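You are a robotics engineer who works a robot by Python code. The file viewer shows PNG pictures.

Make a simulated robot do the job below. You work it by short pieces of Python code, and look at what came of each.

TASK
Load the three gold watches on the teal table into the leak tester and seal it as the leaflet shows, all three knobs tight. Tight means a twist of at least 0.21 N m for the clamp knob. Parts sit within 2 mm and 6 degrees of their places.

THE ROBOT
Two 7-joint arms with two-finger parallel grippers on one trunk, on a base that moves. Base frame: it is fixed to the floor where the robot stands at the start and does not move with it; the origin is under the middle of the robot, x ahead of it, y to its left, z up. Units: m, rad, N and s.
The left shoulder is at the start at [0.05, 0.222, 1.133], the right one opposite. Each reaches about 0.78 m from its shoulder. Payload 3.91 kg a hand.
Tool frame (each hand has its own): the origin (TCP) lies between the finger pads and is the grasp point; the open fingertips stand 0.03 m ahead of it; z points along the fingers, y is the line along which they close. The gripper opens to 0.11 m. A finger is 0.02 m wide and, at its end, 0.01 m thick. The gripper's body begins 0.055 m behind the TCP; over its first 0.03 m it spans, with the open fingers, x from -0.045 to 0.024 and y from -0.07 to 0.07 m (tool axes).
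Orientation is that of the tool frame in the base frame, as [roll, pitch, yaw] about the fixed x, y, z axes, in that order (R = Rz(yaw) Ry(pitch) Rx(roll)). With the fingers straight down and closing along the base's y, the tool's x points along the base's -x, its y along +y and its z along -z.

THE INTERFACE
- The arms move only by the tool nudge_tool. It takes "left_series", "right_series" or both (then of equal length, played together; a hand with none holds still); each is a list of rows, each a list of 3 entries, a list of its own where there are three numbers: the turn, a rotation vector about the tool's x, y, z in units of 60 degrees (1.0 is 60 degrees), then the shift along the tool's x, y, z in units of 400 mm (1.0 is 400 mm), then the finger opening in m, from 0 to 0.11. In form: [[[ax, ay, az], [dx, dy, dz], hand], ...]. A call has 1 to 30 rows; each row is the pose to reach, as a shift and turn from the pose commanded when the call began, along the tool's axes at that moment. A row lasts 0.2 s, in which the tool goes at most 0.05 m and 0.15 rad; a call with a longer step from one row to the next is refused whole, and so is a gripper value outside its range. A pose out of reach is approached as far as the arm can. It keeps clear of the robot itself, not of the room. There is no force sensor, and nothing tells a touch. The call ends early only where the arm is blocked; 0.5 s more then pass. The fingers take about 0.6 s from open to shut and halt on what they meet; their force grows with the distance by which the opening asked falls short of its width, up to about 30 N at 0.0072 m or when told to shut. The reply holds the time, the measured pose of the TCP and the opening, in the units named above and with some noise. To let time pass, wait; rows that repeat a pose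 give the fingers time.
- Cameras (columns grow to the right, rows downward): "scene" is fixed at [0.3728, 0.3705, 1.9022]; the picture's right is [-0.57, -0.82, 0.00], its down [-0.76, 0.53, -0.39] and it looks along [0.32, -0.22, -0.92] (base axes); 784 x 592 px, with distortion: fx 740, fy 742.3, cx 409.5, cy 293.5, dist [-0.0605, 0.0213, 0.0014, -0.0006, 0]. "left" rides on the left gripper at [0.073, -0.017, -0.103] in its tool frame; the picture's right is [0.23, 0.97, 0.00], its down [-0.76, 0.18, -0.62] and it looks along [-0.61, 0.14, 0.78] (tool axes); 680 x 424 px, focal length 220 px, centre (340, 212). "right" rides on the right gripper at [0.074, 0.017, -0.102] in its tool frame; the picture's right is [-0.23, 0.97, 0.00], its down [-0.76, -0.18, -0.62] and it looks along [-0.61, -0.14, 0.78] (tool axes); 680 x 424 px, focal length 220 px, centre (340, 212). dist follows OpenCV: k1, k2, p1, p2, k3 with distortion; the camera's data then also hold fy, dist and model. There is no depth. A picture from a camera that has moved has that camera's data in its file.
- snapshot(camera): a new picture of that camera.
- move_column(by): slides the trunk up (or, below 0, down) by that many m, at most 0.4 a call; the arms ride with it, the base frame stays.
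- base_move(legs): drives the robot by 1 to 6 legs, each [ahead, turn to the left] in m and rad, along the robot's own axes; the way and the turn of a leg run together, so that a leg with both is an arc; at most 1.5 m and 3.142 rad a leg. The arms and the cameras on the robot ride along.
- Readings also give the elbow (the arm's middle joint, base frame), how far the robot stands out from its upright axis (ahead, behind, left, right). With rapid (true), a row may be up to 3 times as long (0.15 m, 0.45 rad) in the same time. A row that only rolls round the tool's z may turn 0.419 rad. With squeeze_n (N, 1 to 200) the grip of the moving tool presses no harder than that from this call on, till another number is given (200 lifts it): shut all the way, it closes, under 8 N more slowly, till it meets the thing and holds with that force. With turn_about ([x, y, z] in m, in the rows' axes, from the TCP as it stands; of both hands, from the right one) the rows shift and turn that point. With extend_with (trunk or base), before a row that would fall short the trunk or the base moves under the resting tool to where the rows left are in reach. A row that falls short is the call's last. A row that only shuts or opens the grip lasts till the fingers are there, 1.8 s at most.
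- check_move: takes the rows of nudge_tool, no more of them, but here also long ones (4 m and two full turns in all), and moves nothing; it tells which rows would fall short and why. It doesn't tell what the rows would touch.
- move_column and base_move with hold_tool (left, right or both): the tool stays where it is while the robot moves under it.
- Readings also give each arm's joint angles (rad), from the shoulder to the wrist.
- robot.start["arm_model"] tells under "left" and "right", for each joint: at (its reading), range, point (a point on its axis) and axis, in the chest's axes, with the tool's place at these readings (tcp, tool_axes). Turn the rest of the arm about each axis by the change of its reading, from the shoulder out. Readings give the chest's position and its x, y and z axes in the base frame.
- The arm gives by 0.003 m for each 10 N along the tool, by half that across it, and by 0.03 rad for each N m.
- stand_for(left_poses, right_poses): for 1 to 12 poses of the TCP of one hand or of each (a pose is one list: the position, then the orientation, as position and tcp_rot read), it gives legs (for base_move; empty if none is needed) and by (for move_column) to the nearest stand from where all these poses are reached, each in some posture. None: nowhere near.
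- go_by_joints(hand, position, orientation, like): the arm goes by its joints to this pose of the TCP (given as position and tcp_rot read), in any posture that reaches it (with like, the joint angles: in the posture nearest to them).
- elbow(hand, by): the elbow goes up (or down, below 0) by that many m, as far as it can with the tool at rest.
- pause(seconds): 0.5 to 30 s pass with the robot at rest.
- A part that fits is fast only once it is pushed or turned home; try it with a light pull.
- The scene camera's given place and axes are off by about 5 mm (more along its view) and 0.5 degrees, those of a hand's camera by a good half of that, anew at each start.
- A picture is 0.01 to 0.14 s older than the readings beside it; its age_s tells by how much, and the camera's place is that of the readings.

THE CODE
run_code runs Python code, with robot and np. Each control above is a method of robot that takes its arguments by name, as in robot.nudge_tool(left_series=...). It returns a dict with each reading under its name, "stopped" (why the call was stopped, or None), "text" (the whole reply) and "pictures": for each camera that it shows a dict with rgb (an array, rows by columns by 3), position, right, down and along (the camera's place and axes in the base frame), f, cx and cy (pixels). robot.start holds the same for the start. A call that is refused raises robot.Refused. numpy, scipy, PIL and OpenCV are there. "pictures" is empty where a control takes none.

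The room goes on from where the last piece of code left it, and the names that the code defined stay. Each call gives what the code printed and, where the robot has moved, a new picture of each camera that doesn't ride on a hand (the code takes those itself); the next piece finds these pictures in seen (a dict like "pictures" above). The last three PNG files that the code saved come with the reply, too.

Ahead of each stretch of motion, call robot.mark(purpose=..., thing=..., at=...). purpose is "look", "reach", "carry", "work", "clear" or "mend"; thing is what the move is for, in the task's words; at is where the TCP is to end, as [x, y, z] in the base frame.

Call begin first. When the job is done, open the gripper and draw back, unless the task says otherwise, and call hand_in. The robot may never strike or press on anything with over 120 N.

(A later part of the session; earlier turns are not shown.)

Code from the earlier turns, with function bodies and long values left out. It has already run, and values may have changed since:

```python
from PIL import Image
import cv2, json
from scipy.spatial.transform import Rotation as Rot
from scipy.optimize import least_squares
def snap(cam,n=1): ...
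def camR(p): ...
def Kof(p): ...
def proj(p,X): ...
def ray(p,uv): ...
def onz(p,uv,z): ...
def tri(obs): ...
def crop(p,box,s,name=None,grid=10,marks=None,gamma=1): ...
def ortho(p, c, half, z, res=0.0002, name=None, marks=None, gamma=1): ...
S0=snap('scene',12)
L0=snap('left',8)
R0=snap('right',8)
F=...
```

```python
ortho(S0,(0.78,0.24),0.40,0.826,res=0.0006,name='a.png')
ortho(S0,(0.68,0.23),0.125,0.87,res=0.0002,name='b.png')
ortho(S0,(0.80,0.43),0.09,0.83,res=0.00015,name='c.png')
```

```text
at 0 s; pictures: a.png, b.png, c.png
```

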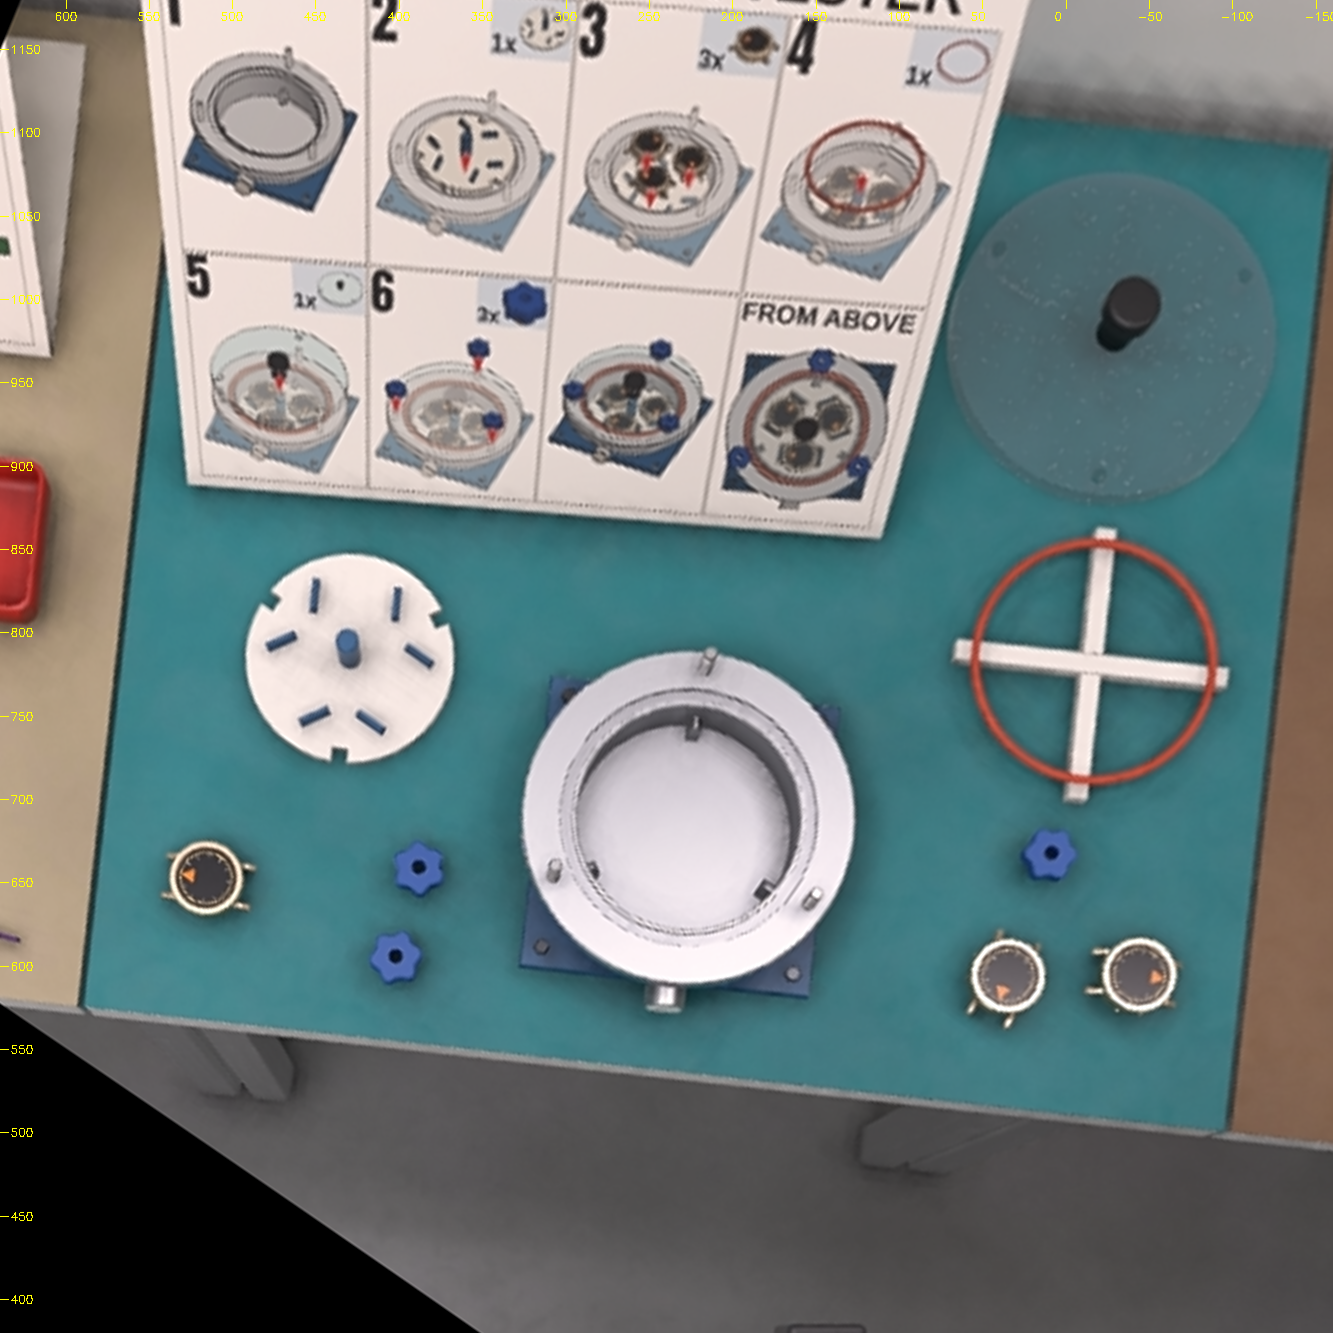

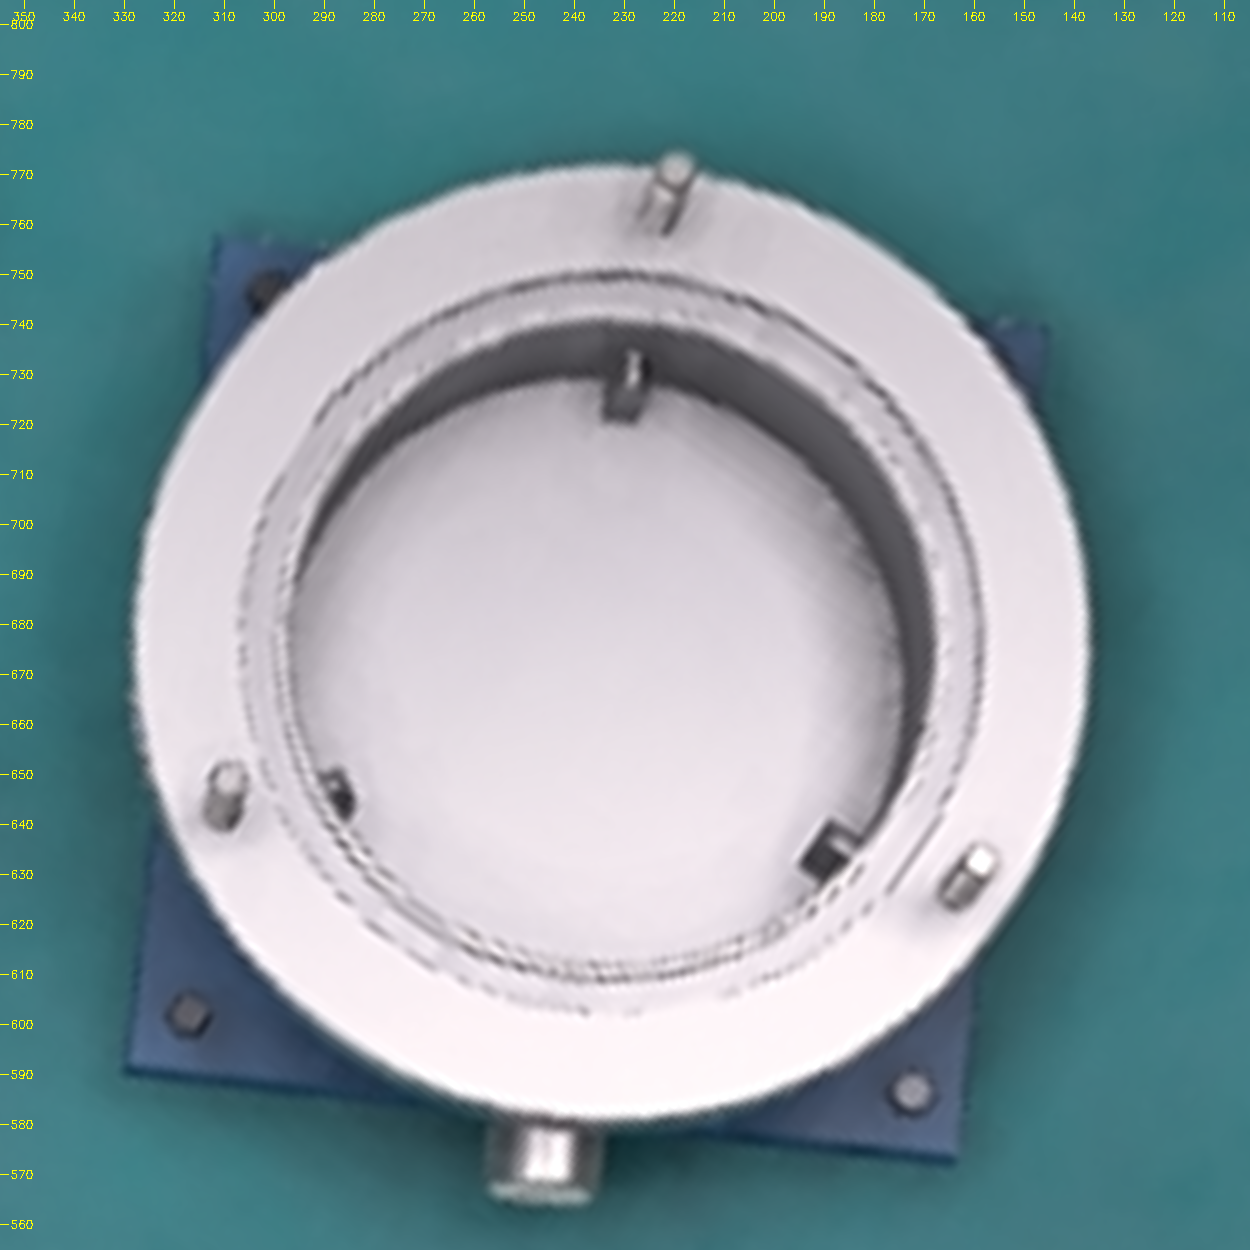

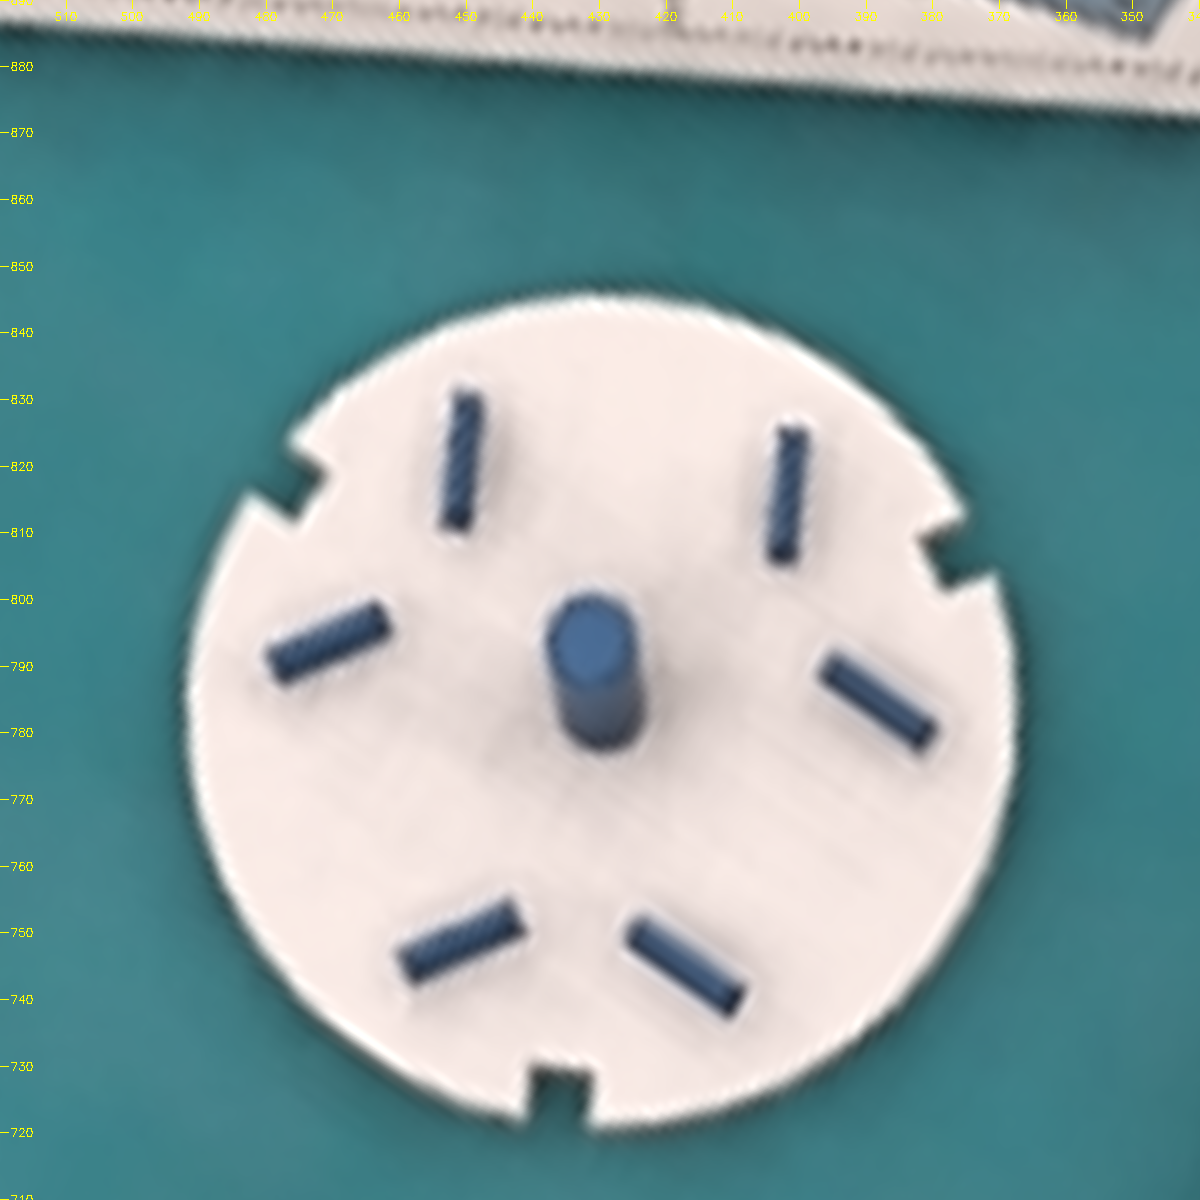

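```python
D=np.deg2rad
def rpy(psi): return [np.pi,0,np.pi+D(psi)]
def P(x,y,z,psi): return [x,y,z]+rpy(psi)
LP=[P(.783,.429,.87,20),P(.783,.429,.95,20),P(.676,.233,.87,-40),P(.676,.233,.97,-40),P(.654,.517,.86,-6),P(.641,.237,.87,-6),P(.606,.40,.86,0),P(.76,.224,.91,0),P(.76,.224,.96,-60)]
RP=[P(.975,-.027,.88,0),P(.975,-.027,.96,0),P(.676,.233,.93,60),P(.676,.233,.98,60),P(.593,-.045,.86,-6),P(.593,.037,.86,69),P(.697,.261,.87,54),P(.69,.20,.87,114),P(.73,.03,.87,40),P(.626,.164,.91,0)]
r=robot.stand_for(left_poses=LP,right_poses=RP); print(r['text'] if isinstance(r,dict) else r)
r=robot.stand_for(left_poses=LP); print(r['text'] if isinstance(r,dict) else r)
r=robot.stand_for(right_poses=RP); print(r['text'] if isinstance(r,dict) else r)
print([m for m in dir(robot) if not m.startswith('_')])
import time
```

```text
legs: None
by: None
legs: [[0.0, 0.464], [0.3354, 0.0], [0.0, -0.464]]
by: 0.0
legs: [[0.0, 0.464], [0.3354, 0.0], [0.0, 0.059]]
by: 0.1
['Refused', 'start']
at 0 s; pictures: scene
```

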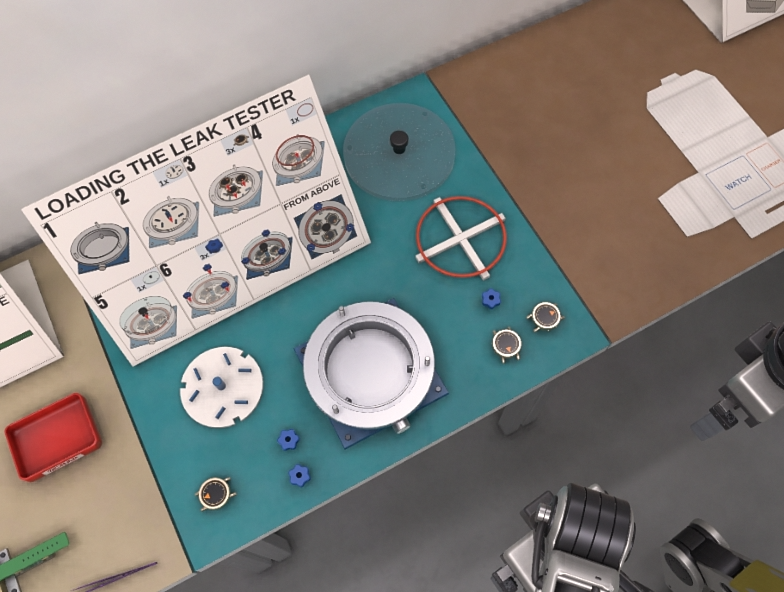

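```python
crop(S0,(470,300,784,592),4,'a.png',gamma=0.6,grid=20)
for uv in [(505,432),(520,425),(275,566),(290,556)]: print(uv,onz(S0,uv,0).round(3))
for uv in [(258,95),(268,100),(387,141)]: print(uv,onz(L0,uv,0).round(3))
for uv in [(335,112),(468,96),(295,10),(280,10),(310,5)]: print('R',uv,onz(R0,uv,0).round(3))
for z in (0,.1,.2,.3): print(z,onz(S0,[(665,550),(700,522),(784,545),(735,570)],z).round(3).tolist())
Image.fromarray(np.vstack([crop(L0,(0,0,680,212),2,gamma=.7,grid=20),crop(R0,(0,0,680,212),2,gamma=.7,grid=20)])).save('b.png')
```

```text
(505, 432) [[ 0.573 -0.07   0.   ]]
(520, 425) [[ 0.565 -0.113  0.   ]]
(275, 566) [[0.631 0.59  0.   ]]
(290, 556) [[0.63  0.547 0.   ]]
(258, 95) [[ 0.575 -0.139  0.   ]]
(268, 100) [[ 0.586 -0.091  0.   ]]
(387, 141) [[0.647 0.557 0.   ]]
R (335, 112) [[ 0.57  -0.119  0.   ]]
R (468, 96) [[0.651 0.569 0.   ]]
R (295, 10) [[ 0.138 -0.186  0.   ]]
R (280, 10) [[ 0.123 -0.248  0.   ]]
R (310, 5) [[ 0.138 -0.12   0.   ]]
0 [[0.113, -0.216, 0.0], [0.111, -0.333, 0.0], [-0.053, -0.468, -0.0], [-0.023, -0.326, 0.0]]
0.1 [[0.126, -0.185, 0.1], [0.125, -0.296, 0.1], [-0.03, -0.424, 0.1], [-0.002, -0.289, 0.1]]
0.2 [[0.14, -0.154, 0.2], [0.139, -0.259, 0.2], [-0.008, -0.379, 0.2], [0.019, -0.253, 0.2]]
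0.3 [[0.154, -0.123, 0.3], [0.153, -0.222, 0.3], [0.014, -0.335, 0.3], [0.039, -0.216, 0.3]]
at 0 s; pictures: a.png, b.png
```

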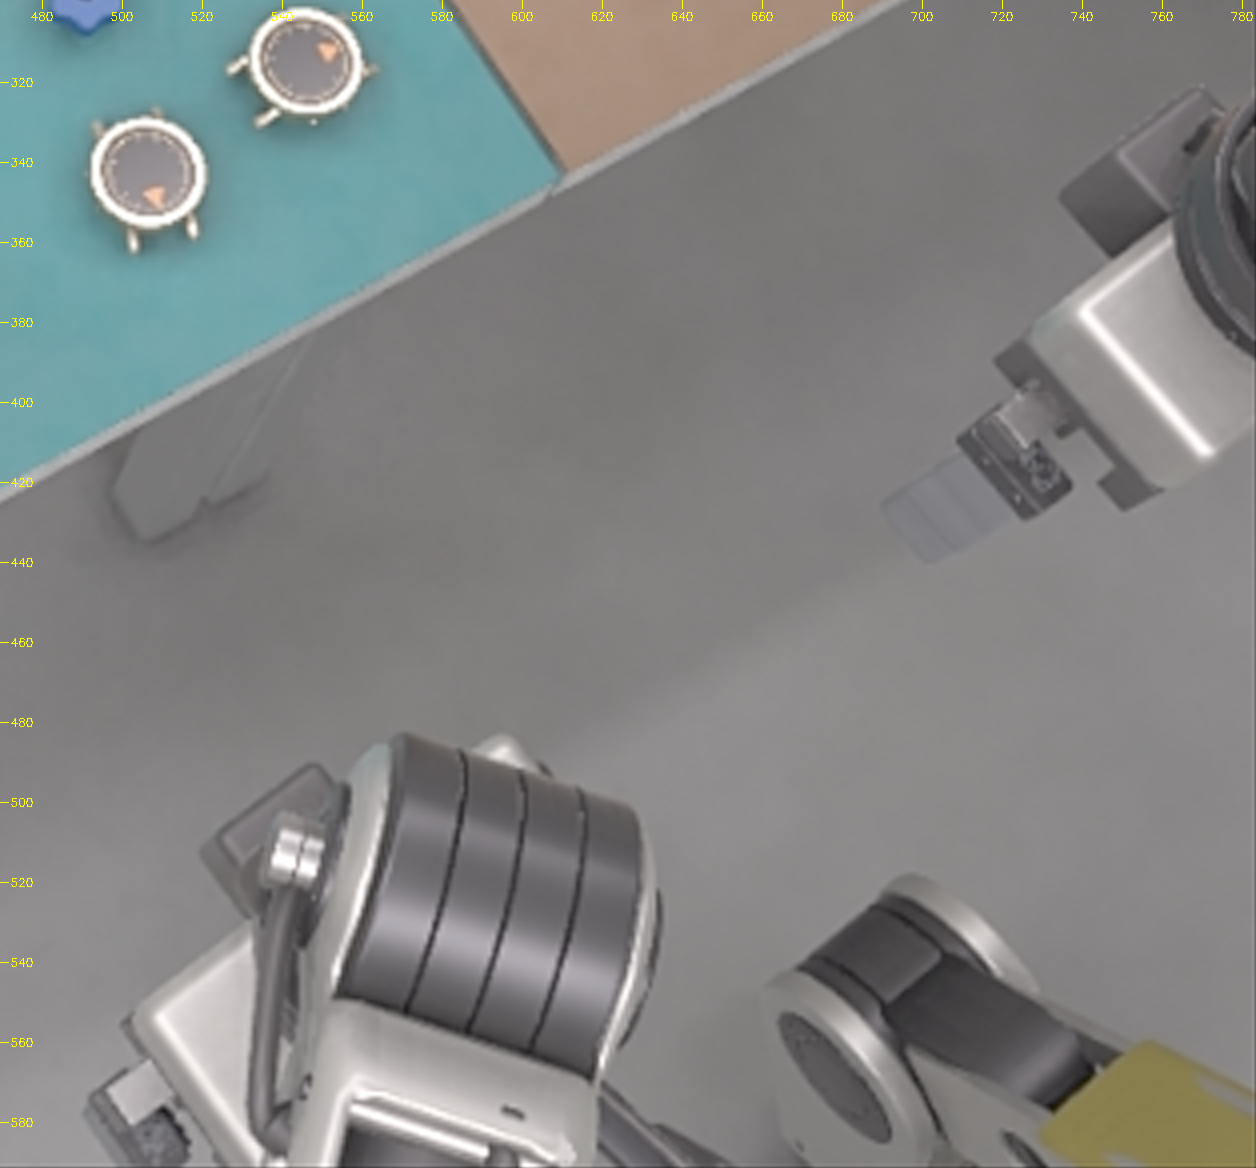

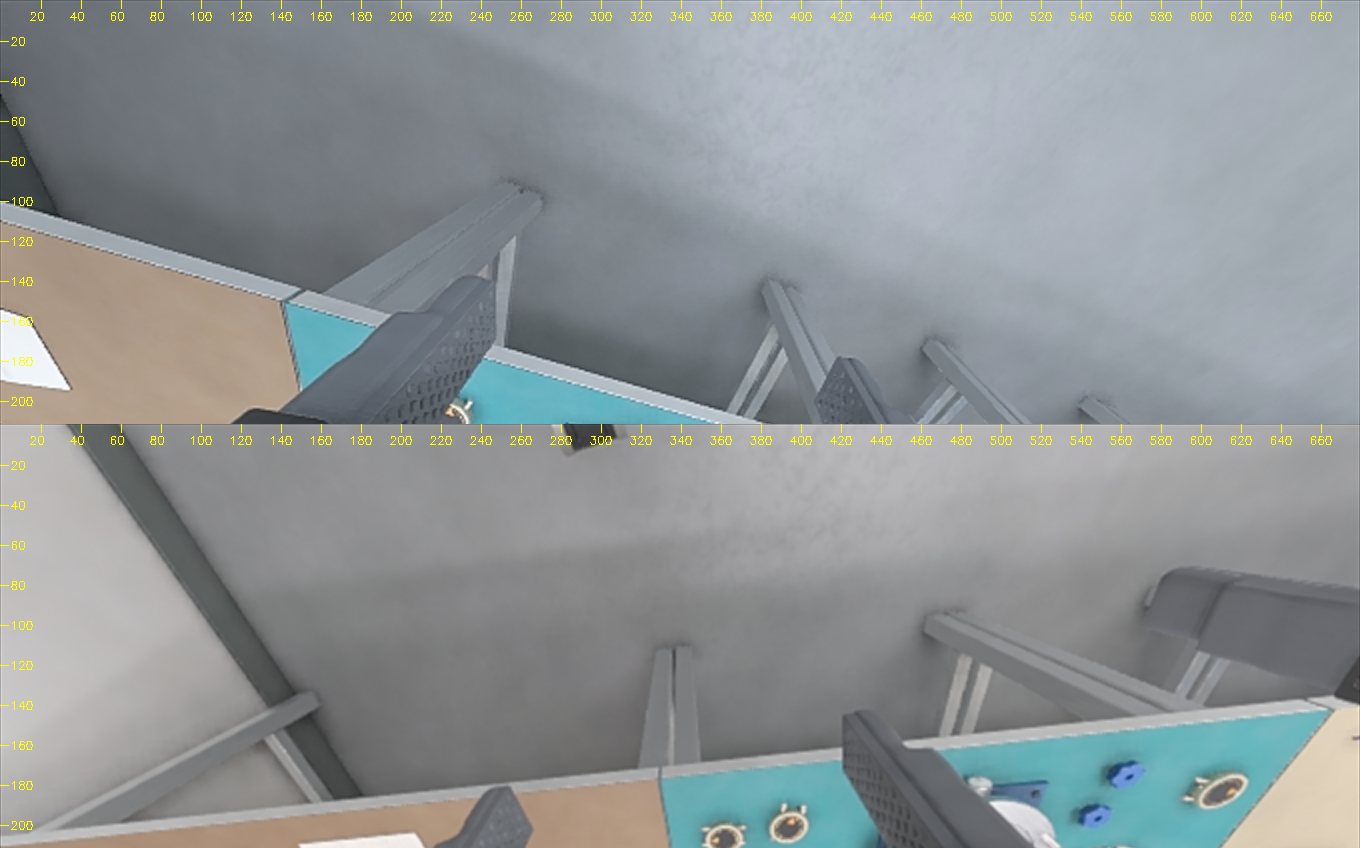

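```python
AM=robot.start['arm_model']
def fk(h,q,full=False):
    m=AM[h]; R=np.eye(3); t=np.zeros(3); pts=[]
    for i in range(7):
        a=np.array(m['axis'][i]); a=a/np.linalg.norm(a); p=np.array(m['point'][i])
        pts.append(R@p+t)
        Ri=Rot.from_rotvec(a*(q[i]-m['at'][i])).as_matrix()
        t=R@(p-Ri@p)+t; R=R@Ri
    T=np.array(m['tool_axes']).T
    if full: return R@np.array(m['tcp'])+t, R@T, pts
    return R@np.array(m['tcp'])+t, R@T
def Rz(deg): return Rot.from_euler('z',deg,degrees=True).as_matrix()
def Rtool(psi,tilt=0):
    # tilt>0: fingers lean forward (along the hand's heading)
    return Rz(psi)@Rot.from_euler('y',-tilt,degrees=True).as_matrix()@np.diag([-1.,1,-1])
def ik(h,pos,R,q0,base=(0,0,0),cz=1.1336,w=0.003):
    Rb=Rz(base[2]); pc=Rb.T@(np.array(pos)-np.array([base[0],base[1],cz])); Rc=Rb.T@R
    rg=np.array(AM[h]['range']); q0=np.clip(q0,rg[:,0]+.021,rg[:,1]-.021)
    def f(q):
        p,Rr=fk(h,q); return np.r_[p-pc,0.2*Rot.from_matrix(Rr@Rc.T).as_rotvec(),w*(q-q0)]
    s=least_squares(f,q0,bounds=(rg[:,0]+.02,rg[:,1]-.02))
    return s.x,np.linalg.norm(s.fun[:6])
# check with start
for h in ('left','right'):
    print(fk(h,robot.start[h+'_joint angles']))
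def chain(h,poses,base,cz):
    q=np.array(AM[h]['at'])
    for nm,p,psi,tl in poses:
        q,e=ik(h,p,Rtool(psi,tl),q,base,cz)
        el=Rz(base[2])@fk(h,q,True)[2][3]+[base[0],base[1],cz]
        print('%-8s'%nm,'%.4f'%e,q.round(2),el.round(2))
LPs=[('tray',(.783,.429,.87),0,0),('trayT',(.676,.233,.87),-60,0),('w1',(.654,.517,.86),-6,0),('w1T',(.641,.237,.87),-6,0),('kA',(.606,.4,.86),0,0),('far',(.76,.224,.91),0,0),('far',(.76,.224,.91),-90,0),('sl',(.641,.31,.91),0,0)]
RPs=[('w3',(.593,-.045,.86),-6,0),('w3T',(.697,.261,.87),54,0),('w2',(.593,.037,.86),69,0),('w2T',(.69,.2,.87),114,0),('ring',(.73,.03,.87),40,0),('lid',(.975,-.027,.88),0,0),('lidT',(.676,.233,.93),60,0),('sr',(.626,.164,.91),0,0)]
for base,cz in [((.36,.2,-6),1.1336),((.34,.2,-12),1.1336)]:
    print(base); chain('left',LPs,base,cz); chain('right',RPs,base,cz)
```

```text
(array([ 0.33952669,  0.2188853 , -0.03955997]), array([[-1.00000077e+00, -1.28061348e-03,  9.32604864e-04],
       [-1.27957602e-03,  1.00000029e+00,  1.01455171e-03],
       [-9.34084282e-04,  1.01497825e-03, -9.99999460e-01]]))
(array([ 0.33924343, -0.03995743,  0.02555312]), array([[-9.99999966e-01,  6.33203861e-04,  4.09105390e-04],
       [ 6.34544628e-04,  9.99995766e-01,  3.06028014e-03],
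       [-4.07795268e-04,  3.06060956e-03, -9.99995644e-01]]))
(0.36, 0.2, -6)
tray     0.0001 [-1.01  2.29  0.58  1.97  1.73 -0.94  0.98] [0.64 0.61 1.23]
trayT    0.0524 [-1.13  2.55  0.89  2.3   1.56 -0.87  0.64] [0.68 0.54 1.23]
w1       0.0001 [-1.13  1.45  0.79  2.37  1.29 -1.37  0.73] [0.45 0.71 1.11]
w1T      0.0516 [-1.13  2.55  0.89  2.39  1.5  -0.87  1.7 ] [0.68 0.54 1.23]
kA       0.0239 [-1.08  2.17  0.56  2.49  1.34 -1.01  1.53] [0.62 0.64 1.2 ]
far      0.0501 [-1.13  2.55  0.99  2.05  1.75 -0.98  1.42] [0.68 0.54 1.23]
far      0.0501 [-1.13  2.55  0.99  2.05  1.75 -0.98 -0.15] [0.68 0.54 1.23]
sl       0.0002 [-1.05  2.5   0.89  2.45  1.59 -1.04  1.77] [0.67 0.56 1.25]
w3       0.0008 [ 1.3   1.19 -1.69  2.49 -1.93  1.43 -1.81] [ 0.48 -0.31  1.1 ]
w3T      0.0001 [ 1.38 -0.03 -1.63  1.64 -1.77  1.53 -2.51] [ 0.68 -0.03  1.08]
w2       0.0001 [ 1.39  0.8  -1.79  2.47 -1.92  1.46 -2.75] [ 0.58 -0.25  1.09]
w2T      0.0494 [ 2.33 -0.36 -2.48  2.07 -1.58  0.27 -2.98] [0.61 0.07 1.31]
ring     0.0000 [ 2.14  0.32 -2.55  1.98 -1.21  0.71 -2.73] [ 0.63 -0.14  1.27]
lid      0.0054 [ 1.51  0.04 -1.9   0.32 -1.28  1.4  -2.98] [ 0.68 -0.05  1.11]
lidT     0.0001 [ 1.75  0.04 -1.77  1.83 -1.44  1.34 -2.54] [ 0.68 -0.05  1.18]
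sr       0.0001 [ 1.77  0.24 -1.85  2.17 -1.55  1.27 -1.34] [ 0.67 -0.11  1.18]
(0.34, 0.2, -12)
tray     0.0001 [-0.95  2.14  0.51  1.97  1.7  -0.98  0.97] [0.63 0.62 1.22]
trayT    0.0286 [-1.13  2.55  0.85  2.26  1.57 -0.9   0.69] [0.7  0.51 1.23]
w1       0.0001 [-1.13  1.27  0.84  2.36  1.26 -1.45  0.67] [0.44 0.7  1.09]
w1T      0.0293 [-1.13  2.55  0.85  2.36  1.5  -0.91  1.76] [0.7  0.51 1.23]
kA       0.0258 [-1.02  1.97  0.5   2.49  1.33 -1.09  1.46] [0.6  0.65 1.18]
far      0.0233 [-1.13  2.55  0.95  1.98  1.78 -1.04  1.43] [0.7  0.51 1.23]
far      0.0233 [-1.13  2.55  0.95  1.98  1.78 -1.04 -0.14] [0.7  0.51 1.23]
sl       0.0002 [-1.03  2.35  0.85  2.47  1.56 -1.09  1.75] [0.67 0.56 1.23]
w3       0.0001 [ 1.33  1.   -1.66  2.34 -1.87  1.45 -1.88] [ 0.46 -0.3   1.09]
w3T      0.0001 [ 1.38 -0.16 -1.63  1.46 -1.76  1.52 -2.66] [ 0.64 -0.02  1.08]
w2       0.0001 [ 1.41  0.67 -1.75  2.32 -1.86  1.45 -2.88] [ 0.54 -0.24  1.09]
w2T      0.0635 [ 2.28 -0.38 -2.45  1.99 -1.67  0.29 -2.98] [0.58 0.05 1.3 ]
ring     0.0001 [ 2.1   0.15 -2.52  1.79 -1.02  0.72 -2.93] [ 0.59 -0.12  1.27]
lid      0.0364 [ 1.48 -0.09 -1.74  0.25 -1.46  1.32 -2.98] [ 0.64 -0.04  1.1 ]
lidT     0.0001 [ 1.67 -0.07 -1.7   1.67 -1.48  1.42 -2.68] [ 0.64 -0.05  1.16]
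sr       0.0001 [ 1.67  0.17 -1.77  2.03 -1.56  1.37 -1.5 ] [ 0.63 -0.12  1.16]
at 0 s; pictures: none, as the robot has not moved
```

```python
def ikm(h,pos,R,q0,base,cz,mar=0.3):
    Rb=Rz(base[2]); pc=Rb.T@(np.array(pos)-np.array([base[0],base[1],cz])); Rc=Rb.T@R
    rg=np.array(AM[h]['range'])
    def f(q):
        p,Rr=fk(h,q); return np.r_[p-pc,0.2*Rot.from_matrix(Rr@Rc.T).as_rotvec(),0.0005*(q-q0),0.01*np.maximum(0,rg[:,0]+mar-q),0.01*np.maximum(0,q-rg[:,1]+mar)]
    s=least_squares(f,q0,max_nfev=40)
    q=s.x; m=np.minimum(q-rg[:,0],rg[:,1]-q)
    return q,np.linalg.norm(s.fun[:6]),m.min(),int(m.argmin())+1
LPs=[('tray',(.783,.429,.87),54,0),('trayT',(.676,.233,.87),-6,0),('w1',(.654,.517,.86),-6,0),('w1T',(.641,.237,.87),-6,0),('kA',(.606,.4,.86),0,0),('far',(.76,.224,.91),0,0),('sl',(.641,.31,.91),0,0)]
RPs=[('w3',(.593,-.045,.86),-6,0),('w3T',(.697,.261,.87),54,0),('w2',(.593,.037,.86),-111,0),('w2T',(.69,.2,.87),-66,0),('ring',(.73,.03,.87),-40,0),('lid',(.975,-.027,.88),-66,0),('lidT',(.676,.233,.93),-6,0),('sr',(.626,.164,.91),0,0)]
def ev(base,cz,verbose=False):
    out=[]
    for h,ps in (('left',LPs),('right',RPs)):
        for nm,p,psi,tl in ps:
            q0=np.array(AM[h]['at']); 
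            q0[6]+= D(psi)*(1 if h=='left' else -1)*1.0; q0[6]=np.clip(q0[6],-2.6,2.6)
            q,e,m,j=ikm(h,p,Rtool(psi,tl),q0,base,cz)
            if verbose: print(h,nm,round(e,4),round(m,2),j,q.round(2))
            if e>0.001 or m<0.2: out.append('%s(%.0f,%.2f,j%d)'%(nm,e*1000,m,j))
    return out
t=time.time()
for base in [(.36,.1,0),(.36,.1,10),(.36,.05,10),(.36,.15,0),(.28,.1,0),(.28,.15,-6),(.25,.15,0),(.3,.15,0)]:
    for cz in (1.1336,1.2):
        print(base,cz,ev(base,cz))
print(time.time()-t)
```

```text
(0.36, 0.1, 0) 1.1336 ['trayT(0,-0.03,j2)', 'w1T(0,-0.02,j2)', 'kA(0,0.03,j4)', 'far(0,-0.07,j2)', 'sl(0,0.05,j4)', 'w3(0,-0.01,j4)', 'w3T(0,0.15,j2)', 'w2(0,0.14,j4)']
(0.36, 0.1, 0) 1.2 ['tray(0,0.03,j1)', 'trayT(0,-0.14,j1)', 'w1T(0,-0.15,j1)', 'kA(0,0.15,j4)', 'far(0,-0.14,j2)', 'sl(0,0.12,j1)', 'w3(0,0.11,j4)', 'w3T(0,0.14,j2)']
(0.36, 0.1, 10) 1.1336 ['tray(0,0.03,j1)', 'trayT(0,-0.21,j2)', 'w1T(0,-0.18,j2)', 'kA(0,0.15,j4)', 'far(0,-0.27,j2)', 'sl(0,0.10,j2)', 'w3(0,-0.14,j4)', 'w2(0,0.01,j4)']
(0.36, 0.1, 10) 1.2 ['tray(0,-0.12,j1)', 'trayT(0,-0.28,j2)', 'w1(0,0.16,j1)', 'w1T(0,-0.25,j2)', 'kA(0,0.04,j1)', 'far(0,-0.33,j2)', 'sl(0,-0.00,j1)', 'w3(0,-0.00,j4)', 'w2(0,0.14,j4)']
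(0.36, 0.05, 10) 1.1336 ['tray(0,0.05,j1)', 'trayT(0,-0.07,j2)', 'w1T(0,-0.02,j2)', 'far(0,-0.15,j2)', 'w3(0,-0.06,j4)', 'w3T(0,0.18,j2)', 'w2(0,0.15,j4)']
(0.36, 0.05, 10) 1.2 ['tray(0,-0.10,j1)', 'trayT(0,-0.15,j1)', 'w1T(0,-0.14,j1)', 'kA(0,0.15,j1)', 'far(0,-0.21,j2)', 'sl(0,0.09,j1)', 'w3(0,0.07,j4)', 'w3T(0,0.16,j2)']
(0.36, 0.15, 0) 1.1336 ['tray(0,0.15,j1)', 'trayT(0,-0.19,j2)', 'w1T(0,-0.18,j2)', 'kA(0,-0.02,j4)', 'far(0,-0.20,j2)', 'sl(0,0.08,j4)', 'w3(0,-0.06,j4)', 'w2(0,0.04,j4)']
(0.36, 0.15, 0) 1.2 ['tray(0,-0.02,j1)', 'trayT(0,-0.26,j2)', 'w1T(0,-0.25,j2)', 'kA(0,0.04,j1)', 'far(0,-0.26,j2)', 'sl(0,0.00,j1)', 'w3(0,0.07,j4)', 'w2(0,0.16,j4)']
(0.28, 0.1, 0) 1.1336 ['tray(0,0.02,j1)', 'trayT(0,-0.08,j2)', 'w1T(0,-0.04,j2)', 'far(0,-0.17,j2)', 'w3T(0,0.09,j2)', 'lid(50,0.10,j4)']
(0.28, 0.1, 0) 1.2 ['tray(0,-0.13,j1)', 'trayT(0,-0.16,j1)', 'w1T(0,-0.14,j1)', 'kA(0,0.12,j1)', 'far(0,-0.23,j2)', 'sl(0,0.07,j1)', 'w3T(0,0.05,j2)', 'lid(58,0.10,j4)']
(0.28, 0.15, -6) 1.1336 ['tray(0,0.10,j1)', 'trayT(0,-0.10,j2)', 'w1T(0,-0.07,j2)', 'kA(0,0.19,j4)', 'far(0,-0.16,j2)', 'sl(0,0.19,j2)', 'w3T(0,0.13,j2)', 'lid(63,0.10,j4)']
(0.28, 0.15, -6) 1.2 ['tray(0,-0.06,j1)', 'trayT(0,-0.17,j2)', 'w1T(0,-0.15,j1)', 'kA(0,0.11,j1)', 'far(0,-0.21,j2)', 'sl(0,0.06,j1)', 'w3T(0,0.10,j2)', 'lid(71,0.10,j4)']
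(0.25, 0.15, 0) 1.1336 ['tray(0,-0.07,j1)', 'trayT(0,-0.24,j2)', 'w1T(0,-0.20,j2)', 'kA(0,0.19,j1)', 'far(0,-0.34,j2)', 'sl(0,0.03,j2)', 'w3T(0,0.17,j7)', 'lid(68,0.10,j4)']
(0.25, 0.15, 0) 1.2 ['tray(0,-0.22,j1)', 'trayT(0,-0.30,j2)', 'w1(0,0.07,j1)', 'w1T(0,-0.26,j2)', 'kA(0,-0.00,j1)', 'far(0,-0.39,j2)', 'sl(0,-0.04,j2)', 'w3T(0,0.13,j7)', 'lid(76,0.10,j4)']
(0.3, 0.15, 0) 1.1336 ['tray(0,0.03,j1)', 'trayT(0,-0.20,j2)', 'w1T(0,-0.18,j2)', 'kA(0,0.19,j4)', 'far(0,-0.26,j2)', 'sl(0,0.09,j2)', 'w3(0,0.15,j4)', 'lid(31,0.11,j4)']
(0.3, 0.15, 0) 1.2 ['tray(0,-0.12,j1)', 'trayT(0,-0.27,j2)', 'w1(0,0.18,j1)', 'w1T(0,-0.25,j2)', 'kA(0,0.03,j1)', 'far(0,-0.32,j2)', 'sl(0,-0.01,j1)', 'lid(39,0.11,j4)']
25.839942455291748
at 0 s; pictures: none, as the robot has not moved
```

```python
rng=np.random.default_rng(0)
base=(.33,.2,-6); cz=1.1336
sols=[]
rg=np.array(AM['left']['range'])
for i in range(40):
    q0=rng.uniform(rg[:,0],rg[:,1])
    q,e,m,j=ikm('left',(.76,.41,1.02),Rtool(40),q0,base,cz)
    if e<.001 and m>0.1: sols.append(q)
qs=np.array(AM['left']['at'])
for q in sorted(sols,key=lambda q:q[1]):
    ps=np.array([fk('left',qs+(q-qs)*s)[0] for s in np.linspace(0,1,21)])
    d=ps-ps[0]; u=d[-1]/np.linalg.norm(d[-1]); dev=np.linalg.norm(d-np.outer(d@u,u),axis=1).max()
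    print(q.round(2),'el',fk('left',q,True)[2][3].round(2),'dev %.2f minz %.2f'%(dev,ps[:,2].min()-ps[-1,2]))
for base in [(.34,.1,-10),(.34,.15,-15),(.34,.08,-5),(.34,.05,0),(.34,.2,-20)]:
    for cz in (1.05,1.1):
        print(base,cz,ev(base,cz))
```

```text
[ 1.74  1.03 -1.51  1.94  1.72 -1.73  1.72] el [0.22 0.47 0.03] dev 0.14 minz -0.01
[ 1.74  1.03 -1.52  1.94 -1.42  1.72 -1.42] el [0.22 0.47 0.03] dev 0.27 minz 0.00
[-0.85  2.2   0.93  1.94  1.94 -1.41  1.64] el [0.2  0.45 0.12] dev 0.01 minz 0.00
(0.34, 0.1, -10) 1.05 ['trayT(0,0.15,j4)', 'w1(0,0.15,j6)', 'w1T(0,0.02,j4)', 'kA(0,-0.07,j4)', 'sl(0,-0.00,j4)', 'w3(0,0.14,j4)', 'w3T(0,-0.08,j2)', 'w2T(0,0.15,j2)', 'lid(33,0.11,j4)', 'lidT(0,0.04,j2)']
(0.34, 0.1, -10) 1.1 ['trayT(0,0.16,j4)', 'w1T(0,0.04,j4)', 'kA(0,-0.05,j4)', 'far(0,0.16,j2)', 'sl(0,-0.02,j4)', 'w3(0,0.16,j4)', 'w3T(0,-0.08,j2)', 'w2T(0,0.15,j2)', 'lid(34,0.11,j4)', 'lidT(0,0.04,j2)']
(0.34, 0.15, -15) 1.05 ['trayT(0,0.15,j4)', 'w1(0,0.12,j6)', 'w1T(0,0.03,j4)', 'kA(0,-0.19,j4)', 'far(0,0.18,j2)', 'sl(0,-0.05,j4)', 'w3(0,0.17,j4)', 'w3T(0,0.01,j2)', 'lid(43,0.11,j4)', 'lidT(0,0.12,j2)']
(0.34, 0.15, -15) 1.1 ['trayT(0,0.13,j2)', 'w1(0,0.19,j4)', 'w1T(0,0.04,j4)', 'kA(0,-0.16,j4)', 'far(0,0.13,j2)', 'sl(0,-0.07,j4)', 'w3(0,0.19,j4)', 'w3T(0,0.01,j2)', 'lid(44,0.11,j4)', 'lidT(0,0.12,j2)']
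(0.34, 0.08, -5) 1.05 ['w1T(0,0.08,j4)', 'kA(0,0.01,j4)', 'far(0,0.14,j2)', 'sl(0,0.07,j4)', 'w3(0,0.09,j4)', 'w3T(0,-0.04,j2)', 'w2T(0,0.18,j2)', 'lid(21,0.11,j4)', 'lidT(0,0.07,j2)']
(0.34, 0.08, -5) 1.1 ['trayT(0,0.16,j2)', 'w1T(0,0.09,j4)', 'kA(0,0.03,j4)', 'far(0,0.10,j2)', 'sl(0,0.05,j4)', 'w3(0,0.11,j4)', 'w3T(0,-0.04,j2)', 'w2T(0,0.18,j2)', 'lid(22,0.11,j4)', 'lidT(0,0.07,j2)']
(0.34, 0.05, 0) 1.05 ['w1T(0,0.13,j4)', 'kA(0,0.12,j4)', 'far(0,0.10,j2)', 'sl(0,0.15,j4)', 'w3(0,0.08,j4)', 'w3T(0,-0.05,j2)', 'w2T(0,0.18,j2)', 'lid(12,0.12,j4)', 'lidT(0,0.07,j2)']
(0.34, 0.05, 0) 1.1 ['trayT(0,0.15,j2)', 'w1T(0,0.14,j4)', 'kA(0,0.14,j4)', 'far(0,0.06,j2)', 'sl(0,0.13,j4)', 'w3(0,0.10,j4)', 'w3T(0,-0.05,j2)', 'w2T(0,0.18,j2)', 'lid(12,0.12,j4)', 'lidT(0,0.07,j2)']
(0.34, 0.2, -20) 1.05 ['trayT(0,0.13,j2)', 'w1(0,0.03,j4)', 'w1T(0,0.06,j4)', 'kA(0,-0.27,j4)', 'far(0,0.14,j2)', 'sl(0,-0.06,j4)', 'w3T(0,0.08,j2)', 'lid(56,0.11,j4)', 'lidT(0,0.20,j2)']
(0.34, 0.2, -20) 1.1 ['trayT(0,0.06,j2)', 'w1(0,0.05,j4)', 'w1T(0,0.04,j2)', 'kA(0,-0.24,j4)', 'far(0,0.09,j2)', 'sl(0,-0.08,j4)', 'w3T(0,0.08,j2)', 'lid(57,0.11,j4)', 'lidT(0,0.19,j2)']
at 0 s; pictures: none, as the robot has not moved
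```

```python
QL=np.array([1.74,1.03,-1.51,1.94,1.72,-1.73,1.0])
def ev(base,cz,verbose=False):
    out=[]
    for h,ps in (('left',LPs),('right',RPs)):
        for nm,p,psi,tl in ps:
            q0=np.array(AM[h]['at']) if h=='right' else QL.copy() 
            q0[6]+= D(psi)*(1 if h=='left' else -1)*1.0; q0[6]=np.clip(q0[6],-2.6,2.6)
            q,e,m,j=ikm(h,p,Rtool(psi,tl),q0,base,cz)
            if verbose: print(h,nm,round(e,4),round(m,2),j,q.round(2),(Rz(base[2])@fk(h,q,True)[2][3]+[base[0],base[1],cz]).round(2))
            if e>0.001 or m<0.2: out.append('%s(%.0f,%.2f,j%d)'%(nm,e*1000,m,j))
    return out
for base in [(.35,.2,0),(.35,.2,5),(.35,.17,0),(.37,.2,0),(.28,.2,0),(.28,.2,-6)]:
    for cz in (1.1336,1.2):
        print(base,cz,ev(base,cz))
ev((.28,.2,0),1.1336,True)
```

```text
(0.35, 0.2, 0) 1.1336 ['kA(0,0.02,j4)', 'sl(0,0.18,j4)', 'w3(0,-0.03,j4)', 'w2(0,-0.00,j4)']
(0.35, 0.2, 0) 1.2 ['kA(0,0.14,j4)', 'w3(0,0.10,j4)', 'w2(0,0.12,j4)', 'lid(2,0.17,j4)']
(0.35, 0.2, 5) 1.1336 ['kA(0,0.08,j4)', 'w3(0,-0.09,j4)', 'w2(0,-0.07,j4)']
(0.35, 0.2, 5) 1.2 ['kA(0,0.20,j4)', 'w3(0,0.05,j4)', 'w2(0,0.06,j4)']
(0.35, 0.17, 0) 1.1336 ['kA(0,0.01,j4)', 'sl(0,0.14,j4)', 'w3(0,-0.03,j4)', 'w2(0,0.04,j4)']
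(0.35, 0.17, 0) 1.2 ['kA(0,0.13,j4)', 'w3(0,0.09,j4)', 'w2(0,0.15,j4)', 'lid(2,0.16,j4)']
(0.37, 0.2, 0) 1.1336 ['w1(0,0.18,j4)', 'kA(0,-0.05,j4)', 'sl(0,0.12,j4)', 'w3(0,-0.09,j4)', 'w2(0,-0.07,j4)']
(0.37, 0.2, 0) 1.2 ['kA(0,0.08,j4)', 'sl(0,0.18,j4)', 'w3(0,0.04,j4)', 'w2(0,0.06,j4)']
(0.28, 0.2, 0) 1.1336 ['lid(45,0.11,j4)']
(0.28, 0.2, 0) 1.2 ['lid(53,0.10,j4)']
(0.28, 0.2, -6) 1.1336 ['kA(0,0.18,j4)', 'lid(62,0.10,j4)']
(0.28, 0.2, -6) 1.2 ['w3T(0,0.19,j7)', 'lid(70,0.10,j4)']
left tray 0.0 0.59 6 [ 1.46  0.74 -1.65  1.48  1.5  -1.41  1.69] [0.56 0.61 1.11]
left trayT 0.0 0.47 6 [ 1.36  0.38 -1.57  1.77  1.37 -1.53  1.3 ] [0.61 0.51 1.07]
left w1 0.0 0.5 4 [ 1.45  1.25 -1.72  2.01  1.42 -1.35  0.67] [0.44 0.7  1.12]
left w1T 0.0 0.53 6 [ 1.42  0.41 -1.66  1.92  1.39 -1.48  1.42] [0.61 0.52 1.09]
left kA 0.0 0.27 4 [ 1.4   1.01 -1.71  2.25  1.32 -1.41  1.26] [0.5  0.66 1.1 ]
left far 0.0 0.5 6 [ 1.53  0.25 -1.62  1.39  1.54 -1.5   1.14] [0.62 0.48 1.12]
left sl 0.0 0.44 4 [ 1.51  0.67 -1.62  2.07  1.48 -1.52  1.41] [0.58 0.59 1.12]
right w3 0.0 0.22 4 [ 1.34  1.2  -1.65  2.3  -1.84  1.41 -1.91] [ 0.45 -0.29  1.1 ]
right w3T 0.0 0.31 7 [ 1.44  0.05 -1.65  1.43 -1.69  1.47 -2.7 ] [ 0.63 -0.02  1.09]
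right w2 0.0 0.24 4 [ 1.33  0.89 -1.64  2.27 -1.86  1.47  0.2 ] [ 0.53 -0.24  1.08]
right w2T 0.0 0.53 6 [ 1.42  0.26 -1.63  1.64 -1.72  1.48 -0.6 ] [ 0.62 -0.08  1.09]
right ring 0.0 0.54 6 [ 1.4   0.72 -1.59  1.73 -1.72  1.46 -1.42] [ 0.56 -0.2   1.09]
right lid 0.0447 0.11 4 [ 1.46  0.08 -1.52  0.14 -1.64  1.32 -1.92] [ 0.63 -0.03  1.1 ]
right lidT 0.0 0.43 6 [ 1.52  0.17 -1.56  1.63 -1.62  1.58 -1.57] [ 0.63 -0.05  1.12]
right sr 0.0 0.43 6 [ 1.45  0.42 -1.57  2.   -1.69  1.58 -1.56] [ 0.61 -0.12  1.1 ]
at 0 s; pictures: none, as the robot has not moved
```

```python
S0=snap('scene',24)
src=np.float32([[21.5,209],[309,74.5],[371,242.5],[133,366]])
W,H=1800,1240
M=cv2.getPerspectiveTransform(src,np.float32([[0,0],[W,0],[W,H],[0,H]]))
o=cv2.warpPerspective(S0['rgbf'].astype(np.float32),M,(W,H),flags=cv2.INTER_LANCZOS4)
o=o+0.8*(o-cv2.GaussianBlur(o,(0,0),5))
Image.fromarray(np.clip(o,0,255).astype(np.uint8)).save('a.png')
ortho(S0,(0.975,-0.027),0.11,0.834,res=0.0002,name='b.png',gamma=0.8)
```

```text
at 0 s; pictures: a.png, b.png
```

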